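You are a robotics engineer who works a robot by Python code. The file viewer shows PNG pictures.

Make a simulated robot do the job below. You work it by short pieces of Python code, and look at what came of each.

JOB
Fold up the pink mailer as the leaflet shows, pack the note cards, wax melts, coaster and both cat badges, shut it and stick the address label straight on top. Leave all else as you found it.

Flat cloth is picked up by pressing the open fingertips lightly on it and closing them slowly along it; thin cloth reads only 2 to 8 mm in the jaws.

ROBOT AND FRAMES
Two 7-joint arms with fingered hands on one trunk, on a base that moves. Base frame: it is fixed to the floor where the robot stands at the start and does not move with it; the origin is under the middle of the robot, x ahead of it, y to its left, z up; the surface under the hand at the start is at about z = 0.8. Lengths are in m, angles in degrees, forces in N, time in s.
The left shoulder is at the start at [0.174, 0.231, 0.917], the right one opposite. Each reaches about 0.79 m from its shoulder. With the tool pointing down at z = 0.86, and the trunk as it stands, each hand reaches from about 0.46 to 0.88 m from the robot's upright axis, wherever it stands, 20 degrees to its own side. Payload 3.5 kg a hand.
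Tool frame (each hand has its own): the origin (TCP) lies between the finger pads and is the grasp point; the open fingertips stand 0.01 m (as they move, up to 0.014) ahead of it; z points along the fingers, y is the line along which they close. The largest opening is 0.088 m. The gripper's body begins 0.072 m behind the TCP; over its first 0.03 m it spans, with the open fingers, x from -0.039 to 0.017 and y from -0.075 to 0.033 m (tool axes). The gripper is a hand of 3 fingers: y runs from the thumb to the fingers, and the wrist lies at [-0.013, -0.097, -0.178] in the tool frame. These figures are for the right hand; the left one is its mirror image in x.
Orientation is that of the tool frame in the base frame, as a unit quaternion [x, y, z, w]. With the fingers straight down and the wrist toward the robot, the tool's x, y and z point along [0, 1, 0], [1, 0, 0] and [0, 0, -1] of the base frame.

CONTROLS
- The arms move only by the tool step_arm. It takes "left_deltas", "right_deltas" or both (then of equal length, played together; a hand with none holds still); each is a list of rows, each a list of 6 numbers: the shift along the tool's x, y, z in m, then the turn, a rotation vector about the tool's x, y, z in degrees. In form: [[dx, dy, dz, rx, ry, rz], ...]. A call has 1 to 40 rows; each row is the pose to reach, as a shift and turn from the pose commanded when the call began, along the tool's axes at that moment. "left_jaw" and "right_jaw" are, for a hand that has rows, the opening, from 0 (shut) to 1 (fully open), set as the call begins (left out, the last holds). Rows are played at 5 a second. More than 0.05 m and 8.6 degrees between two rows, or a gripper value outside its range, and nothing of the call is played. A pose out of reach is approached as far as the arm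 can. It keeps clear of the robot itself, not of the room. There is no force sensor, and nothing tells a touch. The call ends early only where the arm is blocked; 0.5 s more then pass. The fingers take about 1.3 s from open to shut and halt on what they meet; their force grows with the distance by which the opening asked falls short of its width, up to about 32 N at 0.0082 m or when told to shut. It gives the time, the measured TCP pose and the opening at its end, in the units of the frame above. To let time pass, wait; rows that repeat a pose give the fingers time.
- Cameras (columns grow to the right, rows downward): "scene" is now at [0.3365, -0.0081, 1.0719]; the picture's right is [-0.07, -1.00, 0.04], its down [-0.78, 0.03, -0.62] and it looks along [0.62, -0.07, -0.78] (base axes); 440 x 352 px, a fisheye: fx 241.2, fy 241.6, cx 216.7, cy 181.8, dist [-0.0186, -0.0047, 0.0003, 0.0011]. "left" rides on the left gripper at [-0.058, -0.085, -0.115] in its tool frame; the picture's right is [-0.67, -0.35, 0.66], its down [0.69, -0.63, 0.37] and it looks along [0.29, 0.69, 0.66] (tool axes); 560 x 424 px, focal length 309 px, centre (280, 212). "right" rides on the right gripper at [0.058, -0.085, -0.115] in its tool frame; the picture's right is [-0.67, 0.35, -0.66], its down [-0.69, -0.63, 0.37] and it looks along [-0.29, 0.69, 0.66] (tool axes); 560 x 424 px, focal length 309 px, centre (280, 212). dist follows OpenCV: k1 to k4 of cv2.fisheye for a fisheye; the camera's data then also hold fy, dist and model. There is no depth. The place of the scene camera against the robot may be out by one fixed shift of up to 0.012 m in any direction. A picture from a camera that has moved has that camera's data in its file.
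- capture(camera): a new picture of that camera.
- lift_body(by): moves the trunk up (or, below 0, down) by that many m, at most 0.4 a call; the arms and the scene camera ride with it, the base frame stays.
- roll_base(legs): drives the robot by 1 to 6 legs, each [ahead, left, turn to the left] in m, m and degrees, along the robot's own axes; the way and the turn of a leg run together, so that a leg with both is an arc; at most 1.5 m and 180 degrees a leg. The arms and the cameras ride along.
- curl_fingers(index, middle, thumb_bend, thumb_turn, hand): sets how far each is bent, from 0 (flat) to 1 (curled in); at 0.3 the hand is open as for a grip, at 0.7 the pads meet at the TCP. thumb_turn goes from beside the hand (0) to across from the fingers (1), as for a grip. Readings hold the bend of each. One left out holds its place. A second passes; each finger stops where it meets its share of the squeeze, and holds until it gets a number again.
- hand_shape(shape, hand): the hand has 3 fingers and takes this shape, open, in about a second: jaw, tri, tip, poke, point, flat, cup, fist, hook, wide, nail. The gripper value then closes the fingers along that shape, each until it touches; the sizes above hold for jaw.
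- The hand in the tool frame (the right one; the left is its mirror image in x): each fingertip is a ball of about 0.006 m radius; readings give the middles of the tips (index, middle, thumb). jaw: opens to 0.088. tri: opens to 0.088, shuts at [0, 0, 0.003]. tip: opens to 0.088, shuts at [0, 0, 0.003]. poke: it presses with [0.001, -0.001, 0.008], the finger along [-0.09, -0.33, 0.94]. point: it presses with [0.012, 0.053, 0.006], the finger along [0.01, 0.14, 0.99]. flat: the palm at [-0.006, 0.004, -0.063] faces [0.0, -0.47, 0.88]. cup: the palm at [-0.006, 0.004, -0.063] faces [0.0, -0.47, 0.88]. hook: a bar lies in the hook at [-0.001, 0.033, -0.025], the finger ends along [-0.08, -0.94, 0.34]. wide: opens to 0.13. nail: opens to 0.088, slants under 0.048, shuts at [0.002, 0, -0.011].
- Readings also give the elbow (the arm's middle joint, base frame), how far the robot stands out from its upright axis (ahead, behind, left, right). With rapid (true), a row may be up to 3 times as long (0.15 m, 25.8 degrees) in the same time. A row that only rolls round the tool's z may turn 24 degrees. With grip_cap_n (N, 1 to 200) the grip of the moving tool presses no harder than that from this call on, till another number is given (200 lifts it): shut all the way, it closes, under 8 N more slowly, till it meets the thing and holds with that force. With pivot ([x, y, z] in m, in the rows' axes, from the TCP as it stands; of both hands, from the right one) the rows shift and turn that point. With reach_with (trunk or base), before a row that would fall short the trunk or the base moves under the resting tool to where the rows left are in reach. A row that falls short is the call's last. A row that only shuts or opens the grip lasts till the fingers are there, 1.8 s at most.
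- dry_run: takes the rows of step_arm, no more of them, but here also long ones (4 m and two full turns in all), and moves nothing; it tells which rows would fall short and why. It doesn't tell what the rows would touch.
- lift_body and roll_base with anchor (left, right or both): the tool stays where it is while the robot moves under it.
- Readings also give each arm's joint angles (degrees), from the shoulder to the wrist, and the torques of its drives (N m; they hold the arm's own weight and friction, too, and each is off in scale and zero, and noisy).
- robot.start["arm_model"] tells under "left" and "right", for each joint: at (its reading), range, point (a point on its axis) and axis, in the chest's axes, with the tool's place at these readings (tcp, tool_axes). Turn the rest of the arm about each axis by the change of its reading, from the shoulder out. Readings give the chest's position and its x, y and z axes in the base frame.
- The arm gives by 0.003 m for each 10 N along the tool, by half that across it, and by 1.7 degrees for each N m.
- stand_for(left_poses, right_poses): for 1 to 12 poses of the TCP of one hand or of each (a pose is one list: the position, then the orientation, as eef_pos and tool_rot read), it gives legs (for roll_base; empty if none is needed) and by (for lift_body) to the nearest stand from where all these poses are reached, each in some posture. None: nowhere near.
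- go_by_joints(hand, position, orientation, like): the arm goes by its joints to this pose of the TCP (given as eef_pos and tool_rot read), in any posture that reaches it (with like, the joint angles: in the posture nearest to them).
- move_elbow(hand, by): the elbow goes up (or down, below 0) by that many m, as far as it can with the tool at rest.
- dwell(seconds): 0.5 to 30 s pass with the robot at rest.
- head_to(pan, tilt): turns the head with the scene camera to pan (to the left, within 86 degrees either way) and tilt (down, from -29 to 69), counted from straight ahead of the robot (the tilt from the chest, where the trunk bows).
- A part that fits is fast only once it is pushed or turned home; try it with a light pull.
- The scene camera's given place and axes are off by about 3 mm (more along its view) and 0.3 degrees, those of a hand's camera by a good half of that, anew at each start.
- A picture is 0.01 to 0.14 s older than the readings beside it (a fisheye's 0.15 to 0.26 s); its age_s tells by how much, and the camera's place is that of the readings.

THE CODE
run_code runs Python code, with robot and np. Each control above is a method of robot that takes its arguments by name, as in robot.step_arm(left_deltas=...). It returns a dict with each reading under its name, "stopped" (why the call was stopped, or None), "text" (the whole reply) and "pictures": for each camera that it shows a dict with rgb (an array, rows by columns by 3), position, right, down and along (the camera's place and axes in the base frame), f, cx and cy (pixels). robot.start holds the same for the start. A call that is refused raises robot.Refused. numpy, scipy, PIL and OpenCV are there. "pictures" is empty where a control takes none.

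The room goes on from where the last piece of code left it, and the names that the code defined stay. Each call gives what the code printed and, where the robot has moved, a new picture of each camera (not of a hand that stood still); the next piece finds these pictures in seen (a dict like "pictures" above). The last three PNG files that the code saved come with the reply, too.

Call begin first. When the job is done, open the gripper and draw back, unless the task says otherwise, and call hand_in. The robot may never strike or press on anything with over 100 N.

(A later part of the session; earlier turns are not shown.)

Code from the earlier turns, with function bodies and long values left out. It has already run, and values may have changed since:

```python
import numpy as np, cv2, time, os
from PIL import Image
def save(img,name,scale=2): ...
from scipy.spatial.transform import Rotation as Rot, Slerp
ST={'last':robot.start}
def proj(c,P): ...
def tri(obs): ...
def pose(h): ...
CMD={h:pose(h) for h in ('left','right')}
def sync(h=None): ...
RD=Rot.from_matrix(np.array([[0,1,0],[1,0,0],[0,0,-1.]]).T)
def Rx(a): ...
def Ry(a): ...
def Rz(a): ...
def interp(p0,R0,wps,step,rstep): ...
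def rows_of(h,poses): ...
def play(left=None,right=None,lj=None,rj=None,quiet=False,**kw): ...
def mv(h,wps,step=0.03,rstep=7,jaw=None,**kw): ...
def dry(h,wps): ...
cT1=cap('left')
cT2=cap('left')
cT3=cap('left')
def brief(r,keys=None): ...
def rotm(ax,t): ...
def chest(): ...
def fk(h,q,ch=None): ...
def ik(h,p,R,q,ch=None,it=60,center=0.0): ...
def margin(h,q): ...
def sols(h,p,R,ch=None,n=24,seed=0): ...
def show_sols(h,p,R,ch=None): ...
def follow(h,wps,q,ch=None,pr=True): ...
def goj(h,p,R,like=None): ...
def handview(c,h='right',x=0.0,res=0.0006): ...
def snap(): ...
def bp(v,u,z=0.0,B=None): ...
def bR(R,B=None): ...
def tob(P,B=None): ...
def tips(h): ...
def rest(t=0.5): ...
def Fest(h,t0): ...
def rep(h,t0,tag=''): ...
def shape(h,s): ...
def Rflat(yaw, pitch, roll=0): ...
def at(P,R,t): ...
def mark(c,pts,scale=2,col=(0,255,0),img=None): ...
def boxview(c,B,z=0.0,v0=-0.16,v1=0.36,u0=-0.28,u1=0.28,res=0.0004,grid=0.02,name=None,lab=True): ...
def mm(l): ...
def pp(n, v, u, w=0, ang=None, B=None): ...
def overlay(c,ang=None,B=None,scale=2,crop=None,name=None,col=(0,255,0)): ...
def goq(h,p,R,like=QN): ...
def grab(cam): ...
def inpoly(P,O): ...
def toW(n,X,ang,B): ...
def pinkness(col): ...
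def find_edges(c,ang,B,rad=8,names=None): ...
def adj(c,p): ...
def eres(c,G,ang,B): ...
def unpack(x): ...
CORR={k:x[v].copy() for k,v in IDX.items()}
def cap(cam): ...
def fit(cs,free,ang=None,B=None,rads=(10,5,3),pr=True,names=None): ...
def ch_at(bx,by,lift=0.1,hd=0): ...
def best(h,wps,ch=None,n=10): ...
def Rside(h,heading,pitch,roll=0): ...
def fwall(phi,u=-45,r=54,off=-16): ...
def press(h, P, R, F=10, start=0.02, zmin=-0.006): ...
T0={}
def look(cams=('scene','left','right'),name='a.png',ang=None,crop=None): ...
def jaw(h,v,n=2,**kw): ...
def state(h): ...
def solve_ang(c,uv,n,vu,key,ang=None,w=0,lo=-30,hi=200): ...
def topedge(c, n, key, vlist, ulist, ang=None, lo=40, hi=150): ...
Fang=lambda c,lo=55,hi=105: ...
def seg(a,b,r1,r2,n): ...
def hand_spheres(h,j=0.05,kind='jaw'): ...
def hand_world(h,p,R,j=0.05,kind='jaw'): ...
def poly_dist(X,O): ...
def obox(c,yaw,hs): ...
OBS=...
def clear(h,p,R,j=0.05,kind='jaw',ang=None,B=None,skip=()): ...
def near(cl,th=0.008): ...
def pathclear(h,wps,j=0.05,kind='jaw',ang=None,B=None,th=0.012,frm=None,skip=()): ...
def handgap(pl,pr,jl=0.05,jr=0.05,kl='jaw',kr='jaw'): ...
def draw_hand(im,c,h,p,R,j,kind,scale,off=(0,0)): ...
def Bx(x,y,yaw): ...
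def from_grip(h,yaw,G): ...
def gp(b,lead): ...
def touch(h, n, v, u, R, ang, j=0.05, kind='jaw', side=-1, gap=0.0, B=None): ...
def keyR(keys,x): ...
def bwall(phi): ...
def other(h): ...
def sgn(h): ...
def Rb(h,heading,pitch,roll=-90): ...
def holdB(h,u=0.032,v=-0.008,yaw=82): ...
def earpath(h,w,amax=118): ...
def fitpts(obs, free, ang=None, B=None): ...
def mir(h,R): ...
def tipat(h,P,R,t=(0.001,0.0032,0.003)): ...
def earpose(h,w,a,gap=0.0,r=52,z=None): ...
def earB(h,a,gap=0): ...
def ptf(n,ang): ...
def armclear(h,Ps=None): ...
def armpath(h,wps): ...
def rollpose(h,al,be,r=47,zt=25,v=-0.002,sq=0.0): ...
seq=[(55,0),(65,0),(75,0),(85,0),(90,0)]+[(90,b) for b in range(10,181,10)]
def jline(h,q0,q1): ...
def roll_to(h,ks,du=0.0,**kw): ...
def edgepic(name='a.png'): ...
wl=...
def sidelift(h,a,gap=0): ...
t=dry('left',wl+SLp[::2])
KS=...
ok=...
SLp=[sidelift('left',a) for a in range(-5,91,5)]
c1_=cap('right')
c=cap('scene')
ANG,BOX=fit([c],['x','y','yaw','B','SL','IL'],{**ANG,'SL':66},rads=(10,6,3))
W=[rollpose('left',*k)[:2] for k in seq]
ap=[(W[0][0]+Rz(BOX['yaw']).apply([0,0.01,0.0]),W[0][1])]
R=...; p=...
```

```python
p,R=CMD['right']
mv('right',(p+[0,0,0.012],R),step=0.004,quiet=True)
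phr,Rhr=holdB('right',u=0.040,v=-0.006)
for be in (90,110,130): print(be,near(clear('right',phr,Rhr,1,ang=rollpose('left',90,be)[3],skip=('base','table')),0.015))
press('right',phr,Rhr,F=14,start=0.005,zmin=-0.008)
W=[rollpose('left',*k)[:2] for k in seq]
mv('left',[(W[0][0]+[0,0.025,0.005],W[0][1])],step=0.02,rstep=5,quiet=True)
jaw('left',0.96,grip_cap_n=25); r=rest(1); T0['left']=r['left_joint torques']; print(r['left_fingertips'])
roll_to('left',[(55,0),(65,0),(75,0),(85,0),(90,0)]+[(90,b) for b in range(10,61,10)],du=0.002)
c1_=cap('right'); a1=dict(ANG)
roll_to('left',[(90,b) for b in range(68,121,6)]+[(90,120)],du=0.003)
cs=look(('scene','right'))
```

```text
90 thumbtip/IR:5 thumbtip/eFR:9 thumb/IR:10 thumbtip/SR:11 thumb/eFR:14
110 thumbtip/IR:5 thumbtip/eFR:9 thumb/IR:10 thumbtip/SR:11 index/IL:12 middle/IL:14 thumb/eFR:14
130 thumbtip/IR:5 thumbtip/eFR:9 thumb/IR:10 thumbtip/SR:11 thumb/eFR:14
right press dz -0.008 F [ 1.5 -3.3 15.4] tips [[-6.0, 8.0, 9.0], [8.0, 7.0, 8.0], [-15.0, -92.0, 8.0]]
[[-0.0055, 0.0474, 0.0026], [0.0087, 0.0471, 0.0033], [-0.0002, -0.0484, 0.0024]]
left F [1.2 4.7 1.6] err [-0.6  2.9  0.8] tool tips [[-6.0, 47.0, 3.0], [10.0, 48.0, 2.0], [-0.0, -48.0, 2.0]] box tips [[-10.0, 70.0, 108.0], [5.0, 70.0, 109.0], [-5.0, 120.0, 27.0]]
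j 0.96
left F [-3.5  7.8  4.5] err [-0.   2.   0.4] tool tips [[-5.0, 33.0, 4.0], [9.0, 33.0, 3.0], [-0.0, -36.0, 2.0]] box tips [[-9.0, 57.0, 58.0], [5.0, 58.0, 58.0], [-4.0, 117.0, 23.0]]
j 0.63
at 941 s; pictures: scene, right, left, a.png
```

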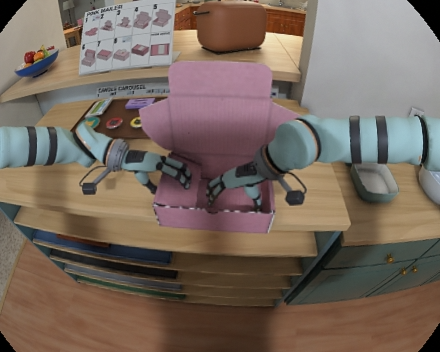

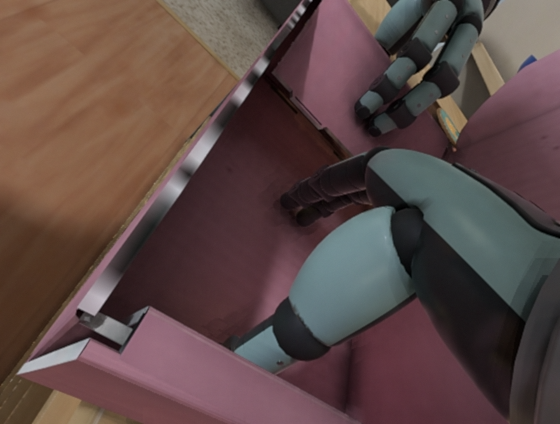

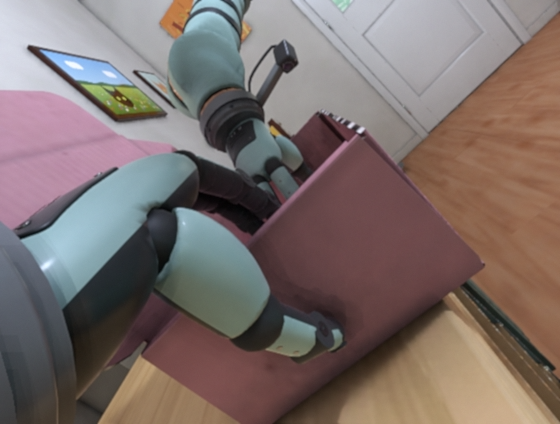

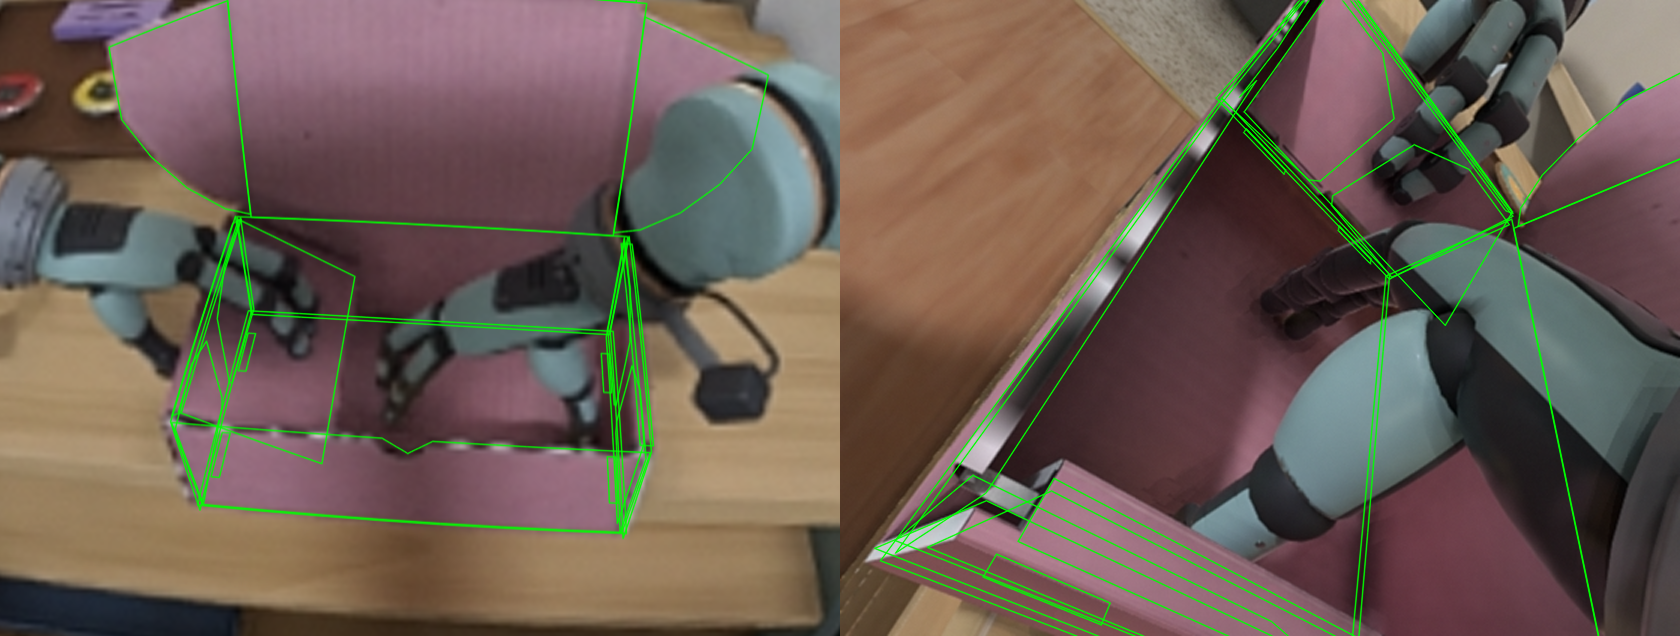

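```python
roll_to('left',[(90,b) for b in range(125,161,5)],du=0.004)
roll_to('left',[(90,b) for b in (165,170,175,180)],du=0.003)
r=jaw('left',0,grip_cap_n=30); print(r['left_opening'])
p,R=CMD['left']
for pt,dz in [(87,0.001),(84,0.002),(81,0.003),(78,0.003)]:
    mv('left',(p+[0,0,dz],Rb('left',90,pt,-90)),rstep=1.5,quiet=True); r=rest(1.5); print(pt,r['left_opening'],np.round([tob(t)*1000 for t in tips('left')]).tolist())
    if r['left_opening']<0.0095: break
def edgepicR(name='a.png'):
    c=cap('right'); im=overlay(c,{**ANG,'sL':90,'IL':90},scale=4,crop=(210,20,410,200))
    raw=cv2.resize(c['rgb'][20:200,210:410],None,fx=4,fy=4,interpolation=cv2.INTER_CUBIC); raw=np.clip((raw.astype(float)-20)*2.2,0,255).astype(np.uint8)
    Image.fromarray(np.hstack([raw,im])).save(name); return c
c=edgepicR()
```

```text
left F [-4.5  9.5  7.1] err [-0.1  1.3  0.2] tool tips [[-4.0, 18.0, 3.0], [8.0, 19.0, 3.0], [1.0, -22.0, 4.0]] box tips [[-9.0, 76.0, 32.0], [4.0, 76.0, 32.0], [-3.0, 116.0, 22.0]]
j 0.29
left F [-8.2 -1.1  8.5] err [-2.4 -1.6  1. ] tool tips [[-2.0, 14.0, 3.0], [8.0, 14.0, 4.0], [1.0, -15.0, 2.0]] box tips [[-9.0, 86.0, 27.0], [2.0, 86.0, 26.0], [-5.0, 115.0, 26.0]]
j 0.10
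0.016
87 0.0087 [[-11.0, 99.0, 26.0], [2.0, 98.0, 27.0], [-6.0, 114.0, 26.0]]
at 957 s; pictures: scene, right, left, a.png
```

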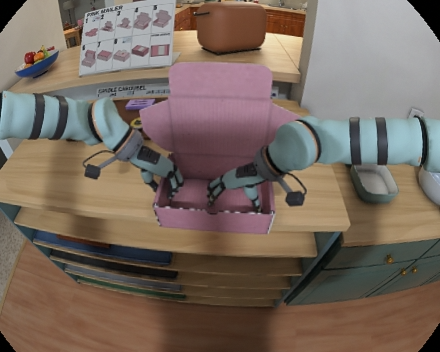

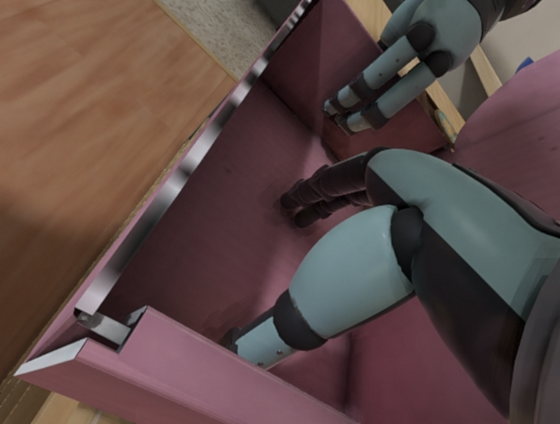

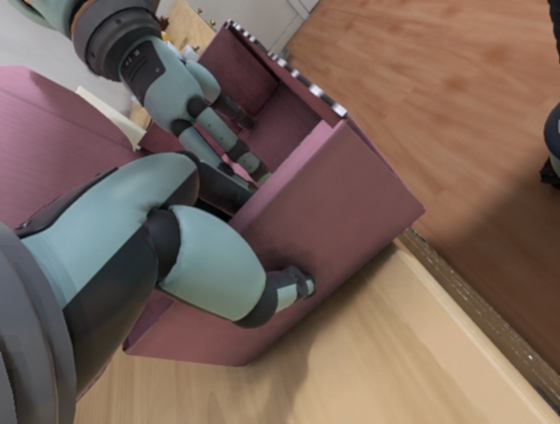

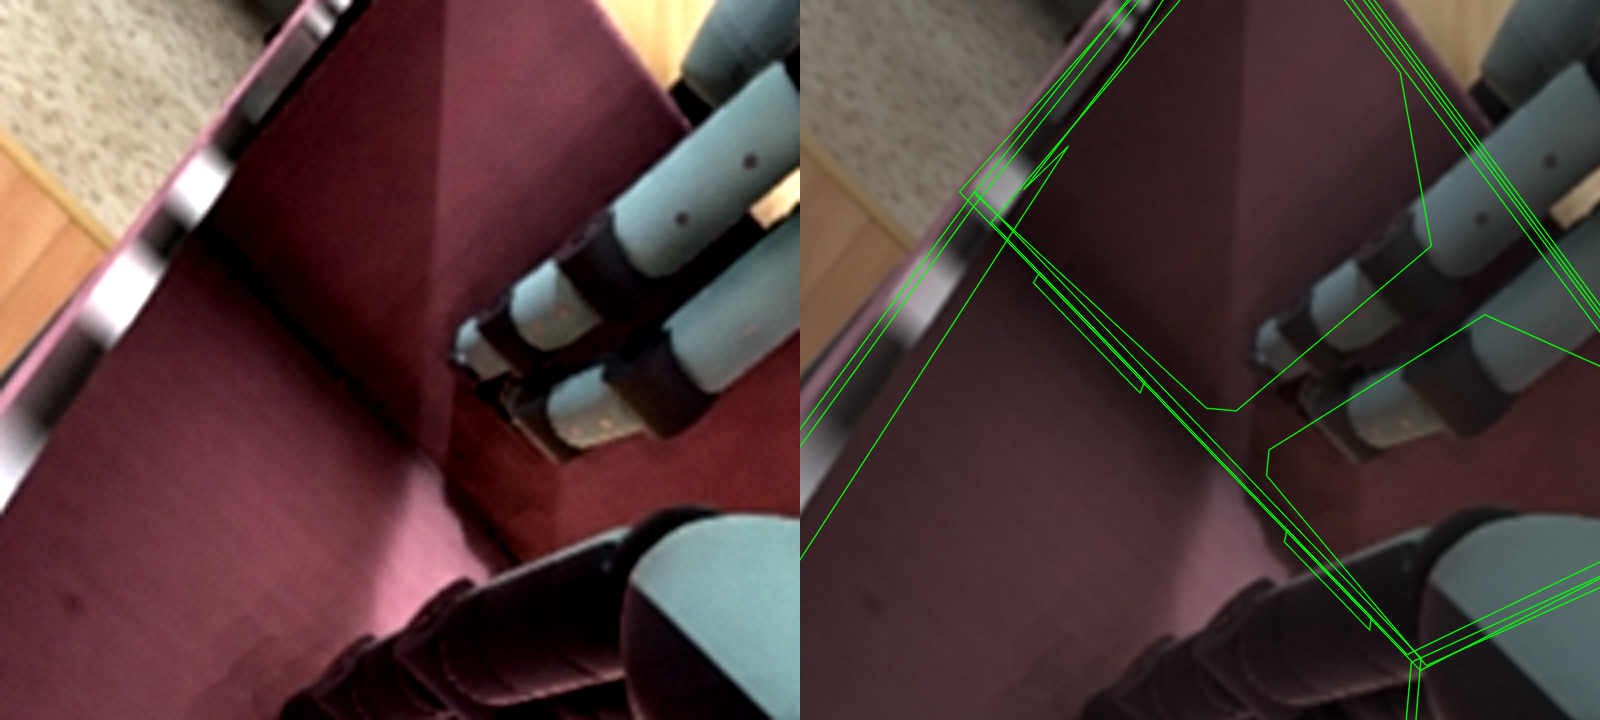

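```python
for pt,dz in [(90,0.001),(93,0.0)]:
    mv('left',(p+[0,0,dz],Rb('left',90,pt,-90)),rstep=2,quiet=True); r=rest(1); print(pt,r['left_opening'])
rest(10)
mv('left',(p,Rb('left',90,88,-90)),rstep=2,quiet=True)
for j in (0.2,0.4): r=jaw('left',j)
ANG.update(SL=90,sL=90,IL=90,eFL=90,eBL=90)
rest(1); c=edgepicR()
p,R=CMD['right']; mv('right',[(p+[0,0.004,0.02],R),(p+[0,0.004,0.11],R)],step=0.02,quiet=True); jaw('right',0.4)
mv('right',[(bp(-0.002,-0.105,0.11),Rb('right',90,90,-90))],quiet=True); rest()
cs=look(('scene','right'),name='b.png')
```

```text
90 0.0087
93 0.0086
at 983 s; pictures: scene, right, left, a.png, b.png
```

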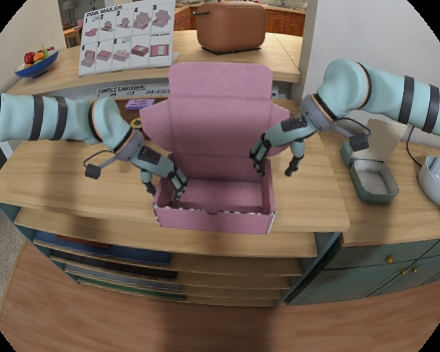

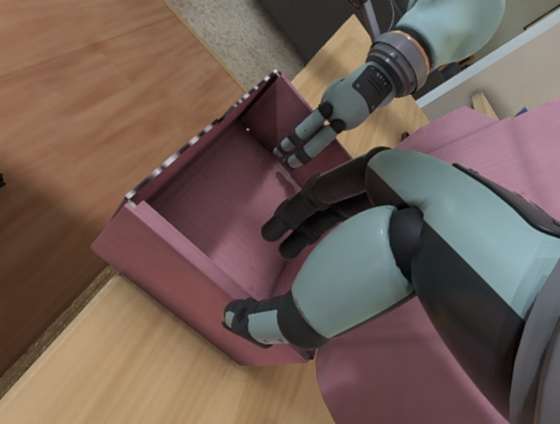

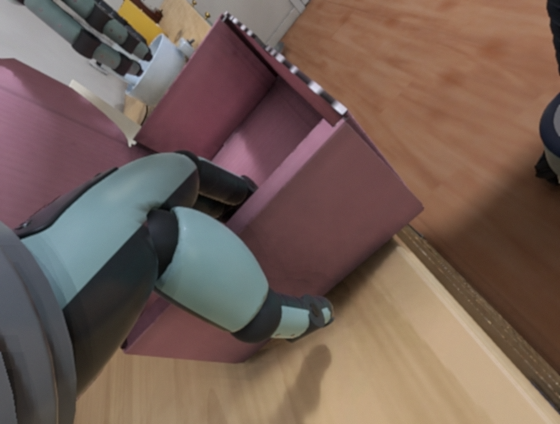

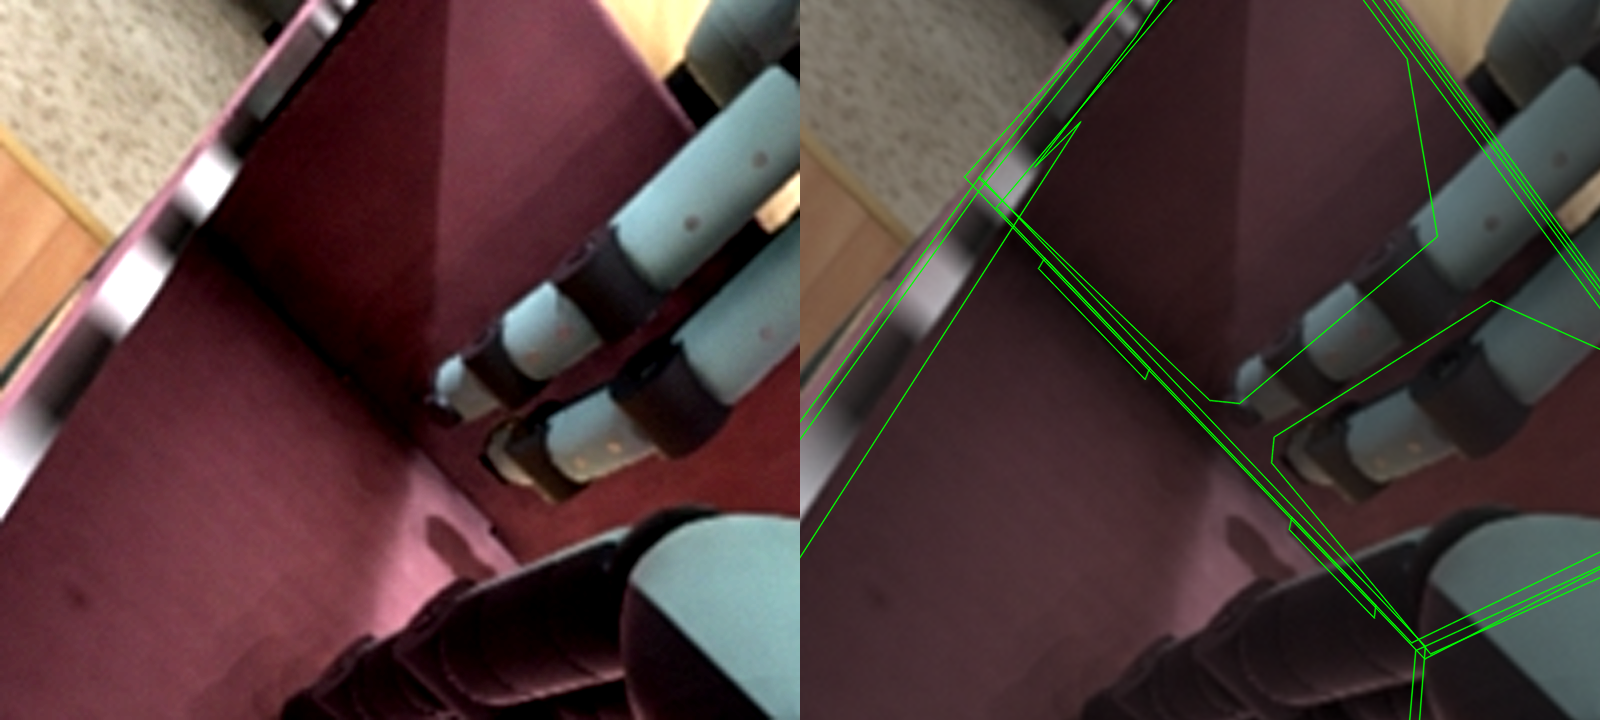

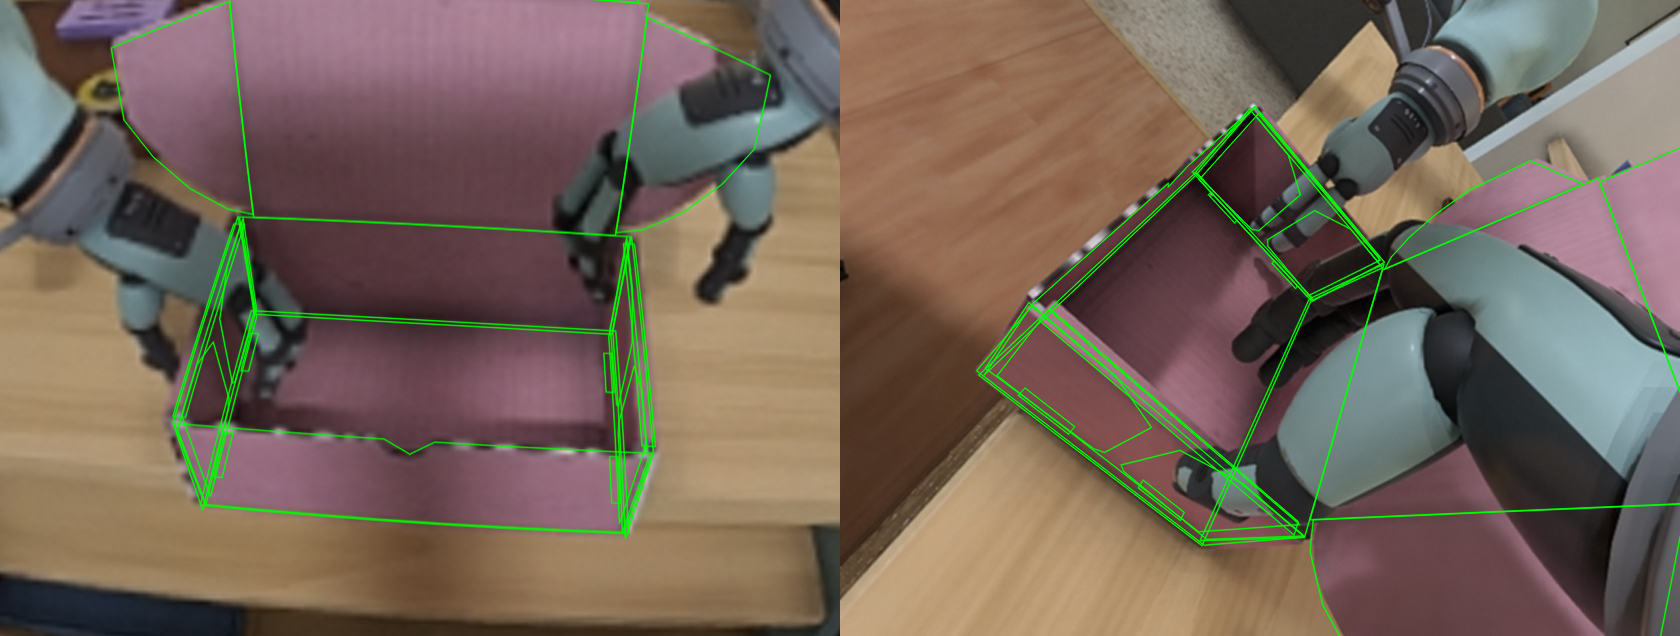

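```python
def sidegrip(h,B,z=0.035): return bp(-0.002,-sgn(h)*0.105,z,B),bR(Rside(h,sgn(h)*90,90,-90),B)
def both(wl,wr,step=0.01,rstep=3,**kw):
    L=[];Rr=[];pl,pr=CMD['left'],CMD['right']
    for a,b in zip(wl,wr):
        n=max(len(interp(*pl,[a],step,rstep)),len(interp(*pr,[b],step,rstep)))
        for (p0,R0),(p1,R1),out in ((pl,a,L),(pr,b,Rr)):
            rv=(R1*R0.inv()).as_rotvec()
            out+= [(p0+(np.array(p1)-p0)*t,Rot.from_rotvec(rv*t)*R0) for t in np.arange(1,n+1)/n]
        pl,pr=(np.array(a[0]),a[1]),(np.array(b[0]),b[1])
    return play(left=L,right=Rr,**kw)
c=cap('scene'); ANG,BOX=fit([c],['x','y','yaw','B'],rads=(5,3))
B2=Bx(0.50,0.0,-3.9)
print(dry('left',[sidegrip('left',BOX),sidegrip('left',B2)])[:60]); print(dry('right',[sidegrip('right',BOX),sidegrip('right',B2)])[:60])
both([sidegrip('left',BOX)],[sidegrip('right',BOX)],step=0.015)
both([CMD['left']]*2,[CMD['right']]*2,lj=0.05,rj=0.05,grip_cap_n=8); r=rest(1); print(r['left_opening'],r['right_opening'])
both([sidegrip('left',B2,0.036)],[sidegrip('right',B2,0.036)],step=0.006)
both([CMD['left']]*2,[CMD['right']]*2,lj=0.4,rj=0.4,quiet=True); rest(1)
BOX=B2
both([sidegrip('left',B2,0.12),(bp(-0.06,0.2,0.17),Rz(-50)*RD)],[sidegrip('right',B2,0.12),(bp(-0.08,-0.2,0.17),Rz(60)*RD)],step=0.025,rstep=5); rest()
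cs=[cap('scene'),cap('right'),cap('left')]; ANG,BOX=fit(cs,['x','y','yaw','B','F'],rads=(8,5,3))
cs=look(('scene','right'))
```

```text
fit [0.4316 0.0376 0.8032] yaw -5.0 {'B': 86.4} res [0.49] {'base': 37, 'F': 55, 'lid': 2, 'T': 37, 'eFL': 10, 'wL': 15, 'SL': 21, 'sL': 8, 'eFR': 10, 'eBR': 1, 'wR': 12, 'SR': 34, 'sR': 21}
every row is in reach
left fingertips at the last pose, as n
every row is in reach
right fingertips at the last pose, as 
left at [0.4377 0.1439 0.8378] err mm [-1.   1.5 -0.4] deg 0.3 open 0.033
right at [ 0.4202 -0.0677  0.836 ] err mm [-0.3 -0.9 -2.2] deg 0.3 open 0.035
left at [0.4374 0.1435 0.8378] err mm [-1.3  1.1 -0.4] deg 0.3 open 0.0089
right at [ 0.4202 -0.0672  0.836 ] err mm [-0.3 -0.4 -2.2] deg 0.3 open 0.0112
0.0084 0.0112
left at [0.5051 0.105  0.8371] err mm [-0.   0.1 -2.1] deg 0.5 open 0.009
right at [ 0.4891 -0.1067  0.8367] err mm [-1.8 -2.1 -2.5] deg 0.3 open 0.011
left at [0.4521 0.2048 0.9765] err mm [-1.6  1.2  3.3] deg 0.2 open 0.0352
right at [ 0.4045 -0.195   0.9718] err mm [-2.1 -0.9 -1.4] deg 0.1 open 0.0344
fit [0.5008 0.002  0.8032] yaw -4.6 {'B': 86.6, 'F': 86.0} res [0.66, 1.25, 1.02] {'base': 97, 'F': 125, 'B': 3, 'lid': 4, 'T': 74, 'eFL': 19, 'eBL': 3, 'wL': 42, 'SL': 66, 'sL': 42, 'eFR': 17, 'eBR': 3, 'wR': 27, 'SR': 61, 'sR': 38, 'IL': 19, 'IR': 3}
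at 998 s; pictures: scene, right, left, a.png
```

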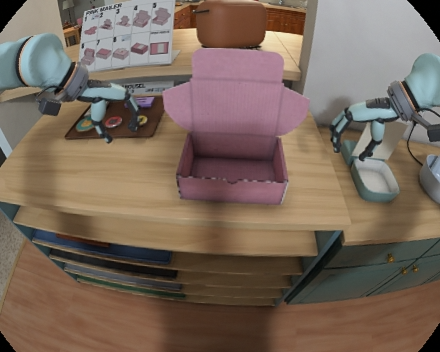

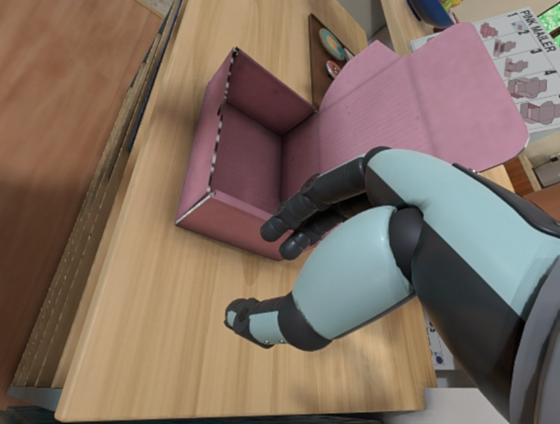

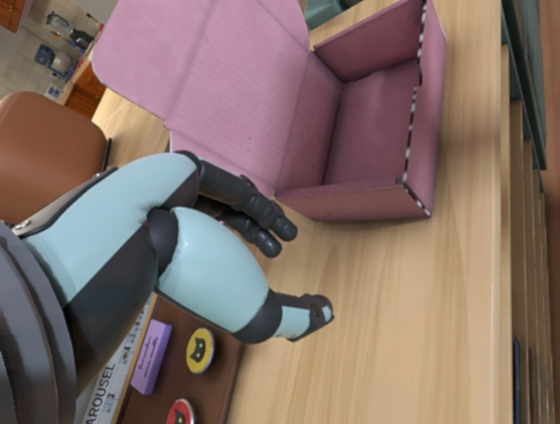

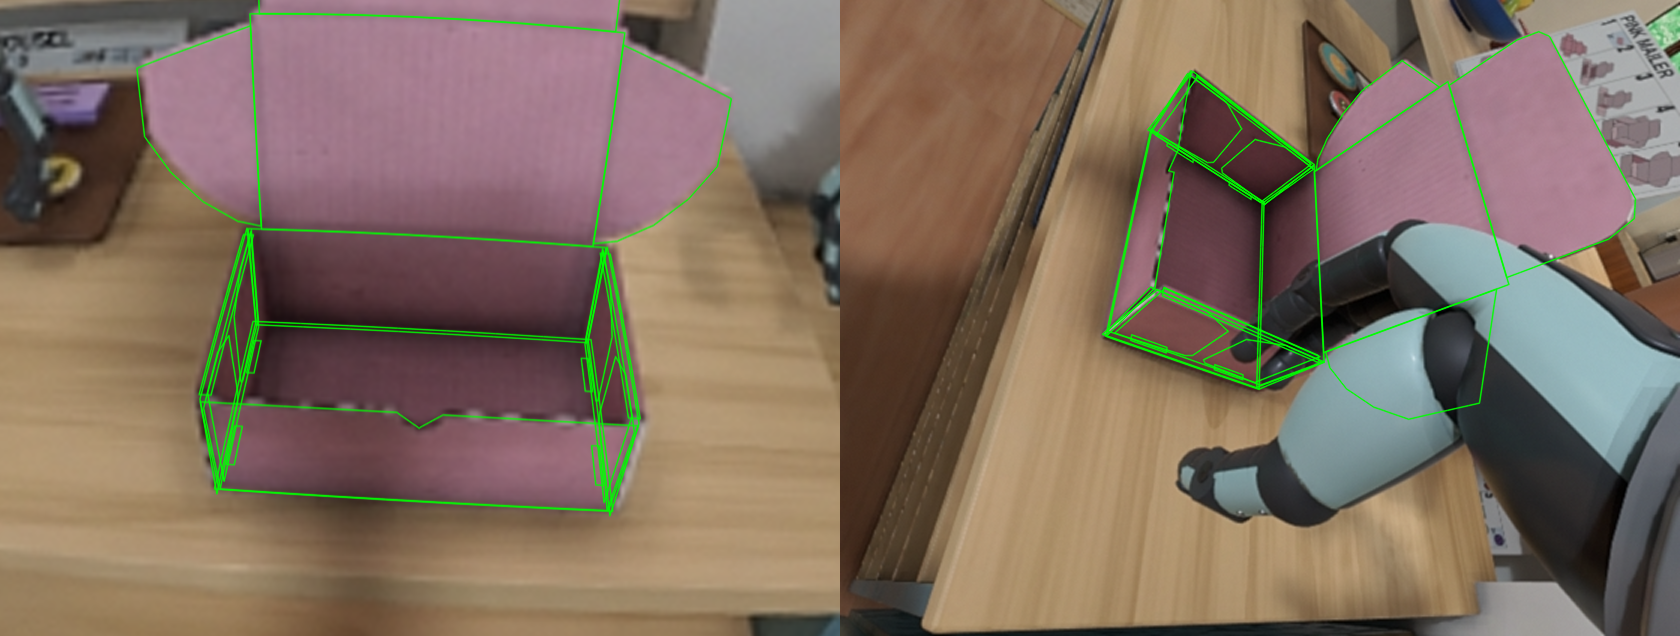

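```python
print(ST['last'].keys())
print(ST['last']['text'][:3000])
c=cap('scene'); save(c,'s.png') if False else None
from PIL import Image
Image.fromarray(c['rgb']).resize((1320,1056),Image.LANCZOS).save('s.png')
```

```text
dict_keys(['stopped', 'text', 'time_s', 'left_eef_pos', 'left_tool_rot', 'left_opening', 'left_shape', 'left_bend', 'left_fingertips', 'left_joint angles', 'left_joint torques', 'left_elbow', 'right_eef_pos', 'right_tool_rot', 'right_opening', 'right_shape', 'right_bend', 'right_fingertips', 'right_joint angles', 'right_joint torques', 'right_elbow', 'trunk travel left (down, up)', 'robot x, y, heading', 'stands out', 'chest position', 'chest axes', 'head pan, tilt', 'pictures', 'arm_model', 'taken', "left joints allow a turn about the tool's z of", 'left hand out of reach, approached as far as the arm can', "right joints allow a turn about the tool's z of", 'right hand out of reach, approached as far as the arm can'])
taken
at 998 s; pictures: s.png
```

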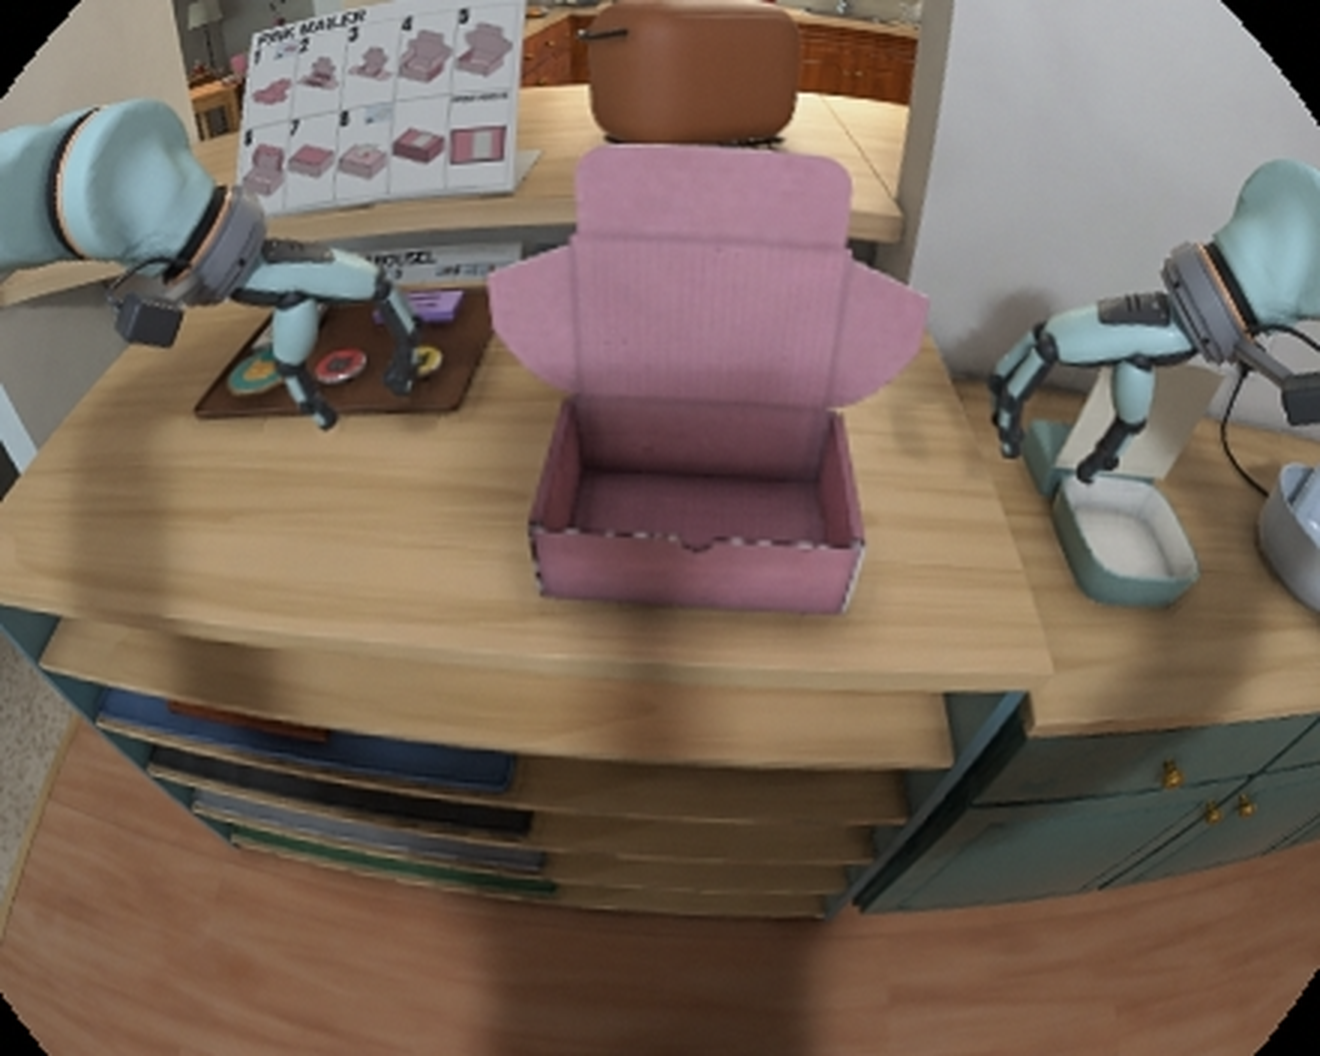

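```python
for k in ['left_eef_pos','left_tool_rot','left_joint angles','right_eef_pos','right_joint angles','trunk travel left (down, up)','robot x, y, heading','stands out','chest position','chest axes','left_elbow','right_elbow']:
    print(k, ST['last'][k])
ims=[]
for n in ['cT1','cT2','cT3']:
    c=globals()[n]; print(n,c['rgb'].shape,np.round(c['position'],3),np.round(c['along'],2))
    save(c['rgb'],n+'.png',2)
print(OBS)
```

```text
left_eef_pos [0.4521, 0.2046, 0.9766]
left_tool_rot [0.94, 0.34, 0.002, 0.001]
left_joint angles [150.1, 70.7, -131.3, 100.0, -52.1, 41.7, 149.4]
right_eef_pos [0.4047, -0.1949, 0.972]
right_joint angles [128.8, 90.4, -102.2, 105.5, -68.5, 62.4, 134.6]
trunk travel left (down, up) [-0.118, 0.337]
robot x, y, heading [-0.1276, 0.0401, -0.2]
stands out [0.63, 0.257, 0.478, 0.555]
chest position [-0.0677, 0.04, 1.0289]
chest axes [[0.9545, -0.0022, -0.2981], [0.0024, 1.0, 0.0004], [0.2981, -0.0011, 0.9545]]
left_elbow [0.1611, 0.4427, 1.2256]
right_elbow [0.1187, -0.4378, 1.1574]
cT1 (424, 560, 3) [0.573 0.479 1.158] [ 0.58  0.29 -0.77]
cT2 (424, 560, 3) [0.586 0.323 1.152] [ 0.5   0.29 -0.82]
cT3 (424, 560, 3) [0.626 0.194 1.15 ] [ 0.5   0.29 -0.82]
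{'table': (array([0.6814, 0.2658, 0.785 ]), array([[ 0.9977,  0.068 ,  0.    ],
       [-0.068 ,  0.9977, -0.    ],
       [-0.    ,  0.    ,  1.    ]]), array([0.275 , 0.547 , 0.0155])), 'tray': (array([0.8  , 0.385, 0.807]), array([[ 0.9977,  0.068 ,  0.    ],
       [-0.068 ,  0.9977, -0.    ],
       [-0.    ,  0.    ,  1.    ]]), array([0.125, 0.165, 0.03 ])), 'printer': (array([0.84 , 0.118, 0.842]), array([[ 0.9977,  0.068 ,  0.    ],
       [-0.068 ,  0.9977, -0.    ],
       [-0.    ,  0.    ,  1.    ]]), array([0.07 , 0.06 , 0.045])), 'feederlid': (array([ 0.615, -0.457,  0.85 ]), array([[ 0.9986,  0.0523,  0.    ],
       [-0.0523,  0.9986, -0.    ],
       [-0.    ,  0.    ,  1.    ]]), array([0.015, 0.082, 0.09 ])), 'feeder': (array([ 0.595, -0.46 ,  0.725]), array([[ 0.9986,  0.0523,  0.    ],
       [-0.0523,  0.9986, -0.    ],
       [-0.    ,  0.    ,  1.    ]]), array([0.125, 0.08 , 0.048])), 'sideboard': (array([ 0.58, -0.9 ,  0.4 ]), array([[ 0.9977,  0.068 ,  0.    ],
       [-0.068 ,  0.9977, -0.    ],
       [-0.    ,  0.    ,  1.    ]]), array([0.25, 0.62, 0.28])), 'wall': (array([ 0.89, -0.77,  1.2 ]), array([[ 0.9977,  0.068 ,  0.    ],
       [-0.068 ,  0.9977, -0.    ],
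       [-0.    ,  0.    ,  1.    ]]), array([0.06, 0.5 , 0.6 ])), 'shelf': (array([1.2 , 0.3 , 0.89]), array([[ 0.9977,  0.068 ,  0.    ],
       [-0.068 ,  0.9977, -0.    ],
       [-0.    ,  0.    ,  1.    ]]), array([0.25, 0.6 , 0.02]))}
at 998 s; pictures: cT1.png, cT2.png, cT3.png
```

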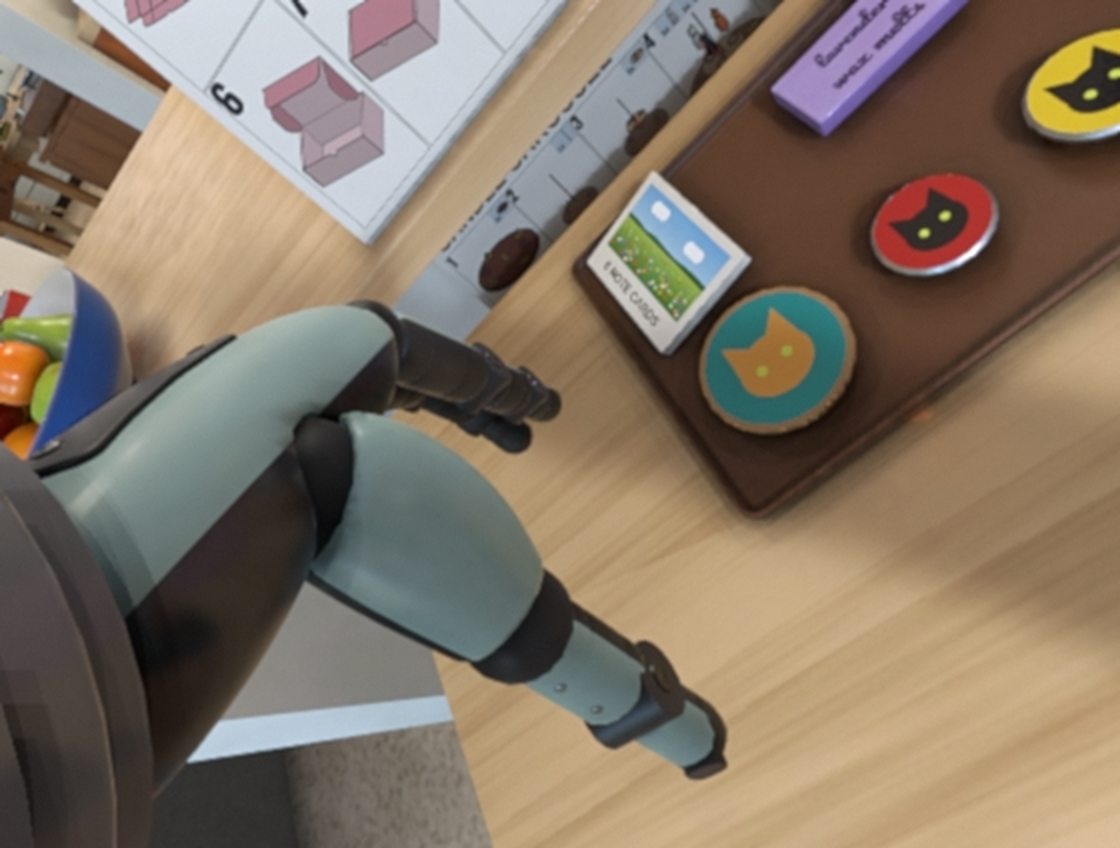

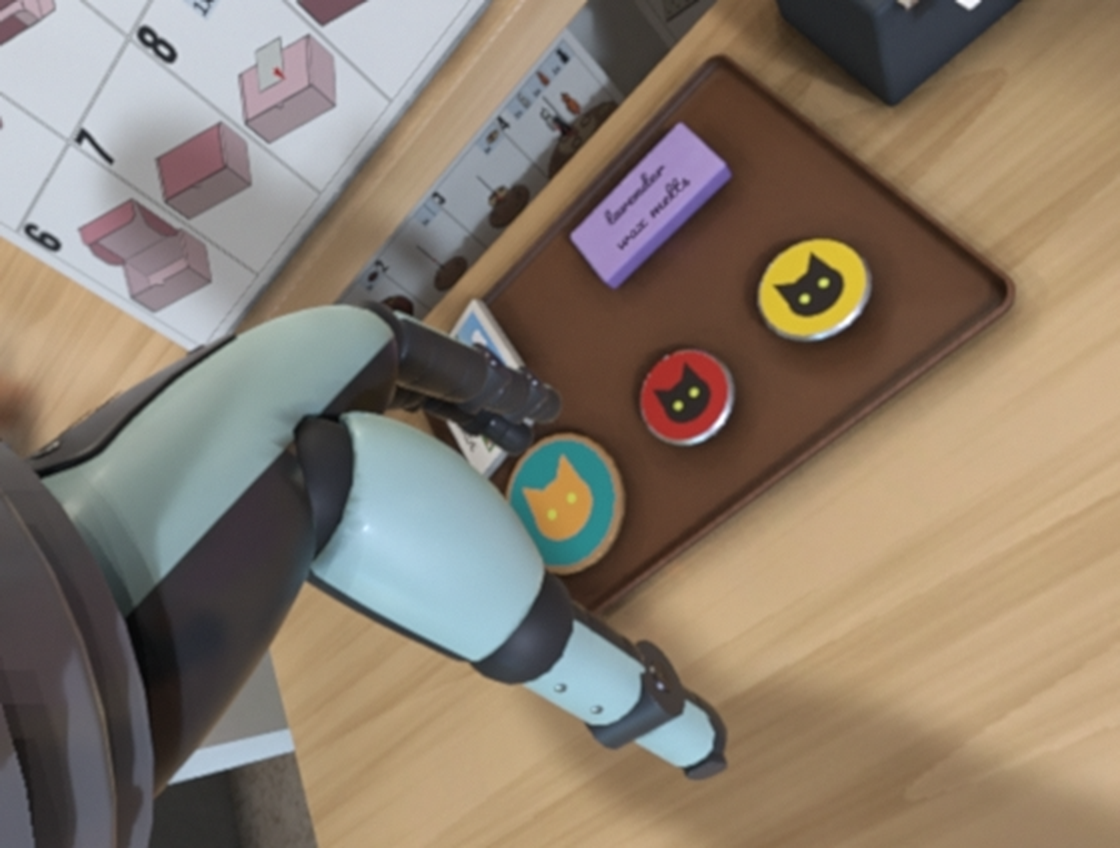

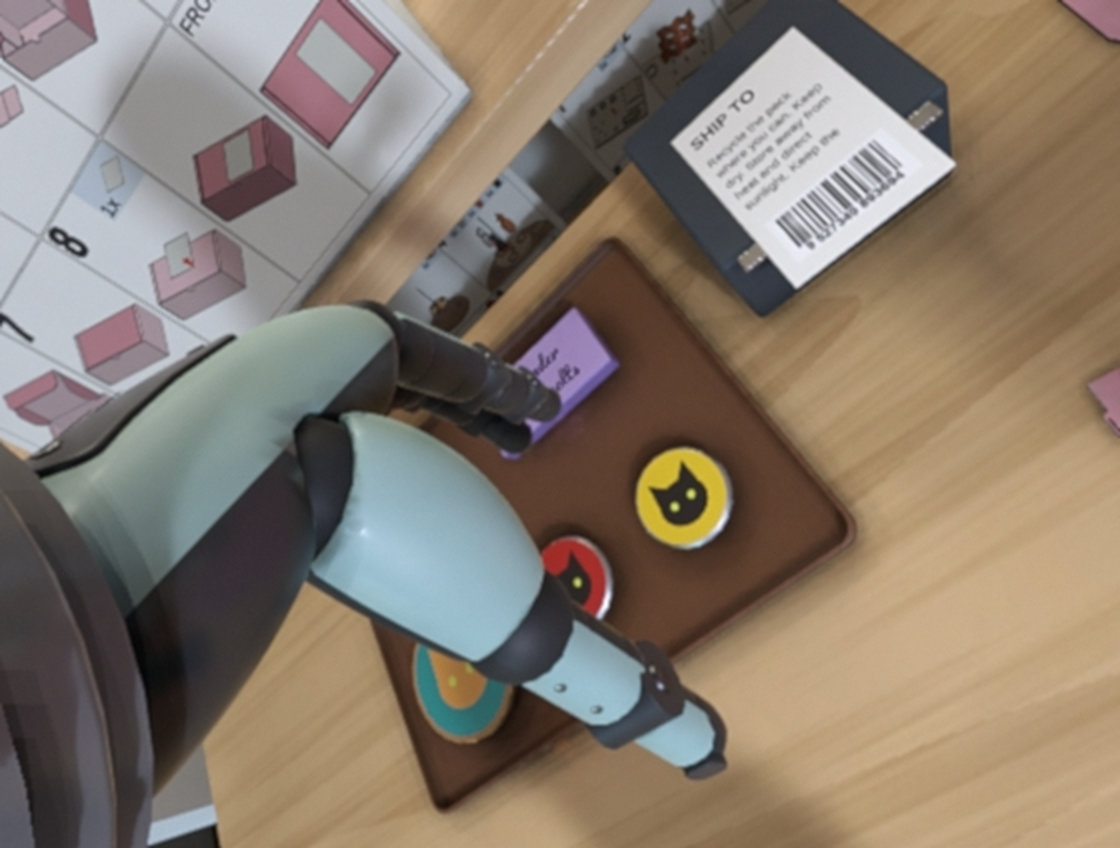

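```python
def corr(c,cam='left'):
    c=dict(c); c['cam']=cam; return adj(c,CORR[cam])
print(cT1.keys())
t1,t2,t3=[corr(c) for c in (cT1,cT2,cT3)]
def T2(*obs,s=2):
    P,res=tri([(c,(u+.5)/s-.5,(v+.5)/s-.5) for c,u,v in obs]); return np.round(P,4),[r.tolist() for r in res]
print('coaster eyeL',T2((t1,762,371),(t2,551,514),(t3,451,681)))
print('coaster eyeR',T2((t1,786,351),(t2,571,498),(t3,468,668)))
print('red eyeL',T2((t1,924,233),(t2,678,405)))
print('red eyeR',T2((t1,945,216),(t2,693,392),(t3,577,582)))
print('yel eyeL',T2((t1,1089,96),(t2,805,298),(t3,673,506)))
print('yel eyeR',T2((t2,825,285),(t3,691,494)))
print('wax BL',T2((t1,772,91),(t2,571,236)))
print('wax BR',T2((t2,681,124),(t3,573,308)))
print('wax FR',T2((t2,728,167),(t3,618,358)))
print('cards far',T2((t1,655,172),(t2,475,300)))
print('cards near',T2((t1,668,352),(t2,485,476)))
print('tray BR',T2((t2,718,58),(t3,612,240)))
print('tray FR',T2((t2,1012,292),(t3,855,530)))
print('tray FL',T2((t1,758,515),(t3,443,808)))
save(t1['rgb'][70:230,270:440],'a.png',6); save(t2['rgb'][40:300,200:460],'b.png',4); save(t3['rgb'][0:170,300:490],'c.png',5)
```

```text
dict_keys(['position', 'right', 'down', 'along', 'f', 'cx', 'cy', 'age_s', 'rgb'])
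coaster eyeL (array([0.7468, 0.4831, 0.8199]), [[0.3, 0.1], [-0.5, -0.1], [0.2, -0.0]])
coaster eyeR (array([0.7456, 0.4658, 0.8196]), [[0.6, 0.2], [-0.9, -0.1], [0.4, -0.1]])
red eyeL (array([0.741 , 0.3751, 0.8193]), [[0.6, 0.4], [-0.5, -0.4]])
red eyeR (array([0.7394, 0.3634, 0.8209]), [[0.4, 0.2], [-0.4, -0.2], [0.1, 0.0]])
yel eyeL (array([0.7346, 0.2858, 0.8205]), [[0.6, -0.1], [-1.3, -0.1], [0.7, 0.2]])
yel eyeR (array([0.7329, 0.2737, 0.8192]), [[-1.0, -0.5], [0.9, 0.6]])
wax BL (array([0.8886, 0.3537, 0.8234]), [[0.3, 0.3], [-0.3, -0.2]])
wax BR (array([0.8778, 0.2559, 0.8279]), [[-0.8, -0.5], [0.8, 0.5]])
wax FR (array([0.8335, 0.2566, 0.8176]), [[0.1, 0.1], [-0.1, -0.1]])
cards far (array([0.9161, 0.4375, 0.8269]), [[0.5, 0.4], [-0.5, -0.3]])
cards near (array([0.8125, 0.5176, 0.8067]), [[0.3, 0.3], [-0.3, -0.2]])
tray BR (array([0.904 , 0.2083, 0.8138]), [[-0.7, -0.4], [0.6, 0.4]])
tray FR (array([0.6676, 0.2222, 0.8092]), [[-0.1, -0.0], [0.0, 0.0]])
tray FL (array([0.6879, 0.5411, 0.8105]), [[-0.5, -0.4], [0.4, 0.4]])
at 998 s; pictures: a.png, b.png, c.png
```

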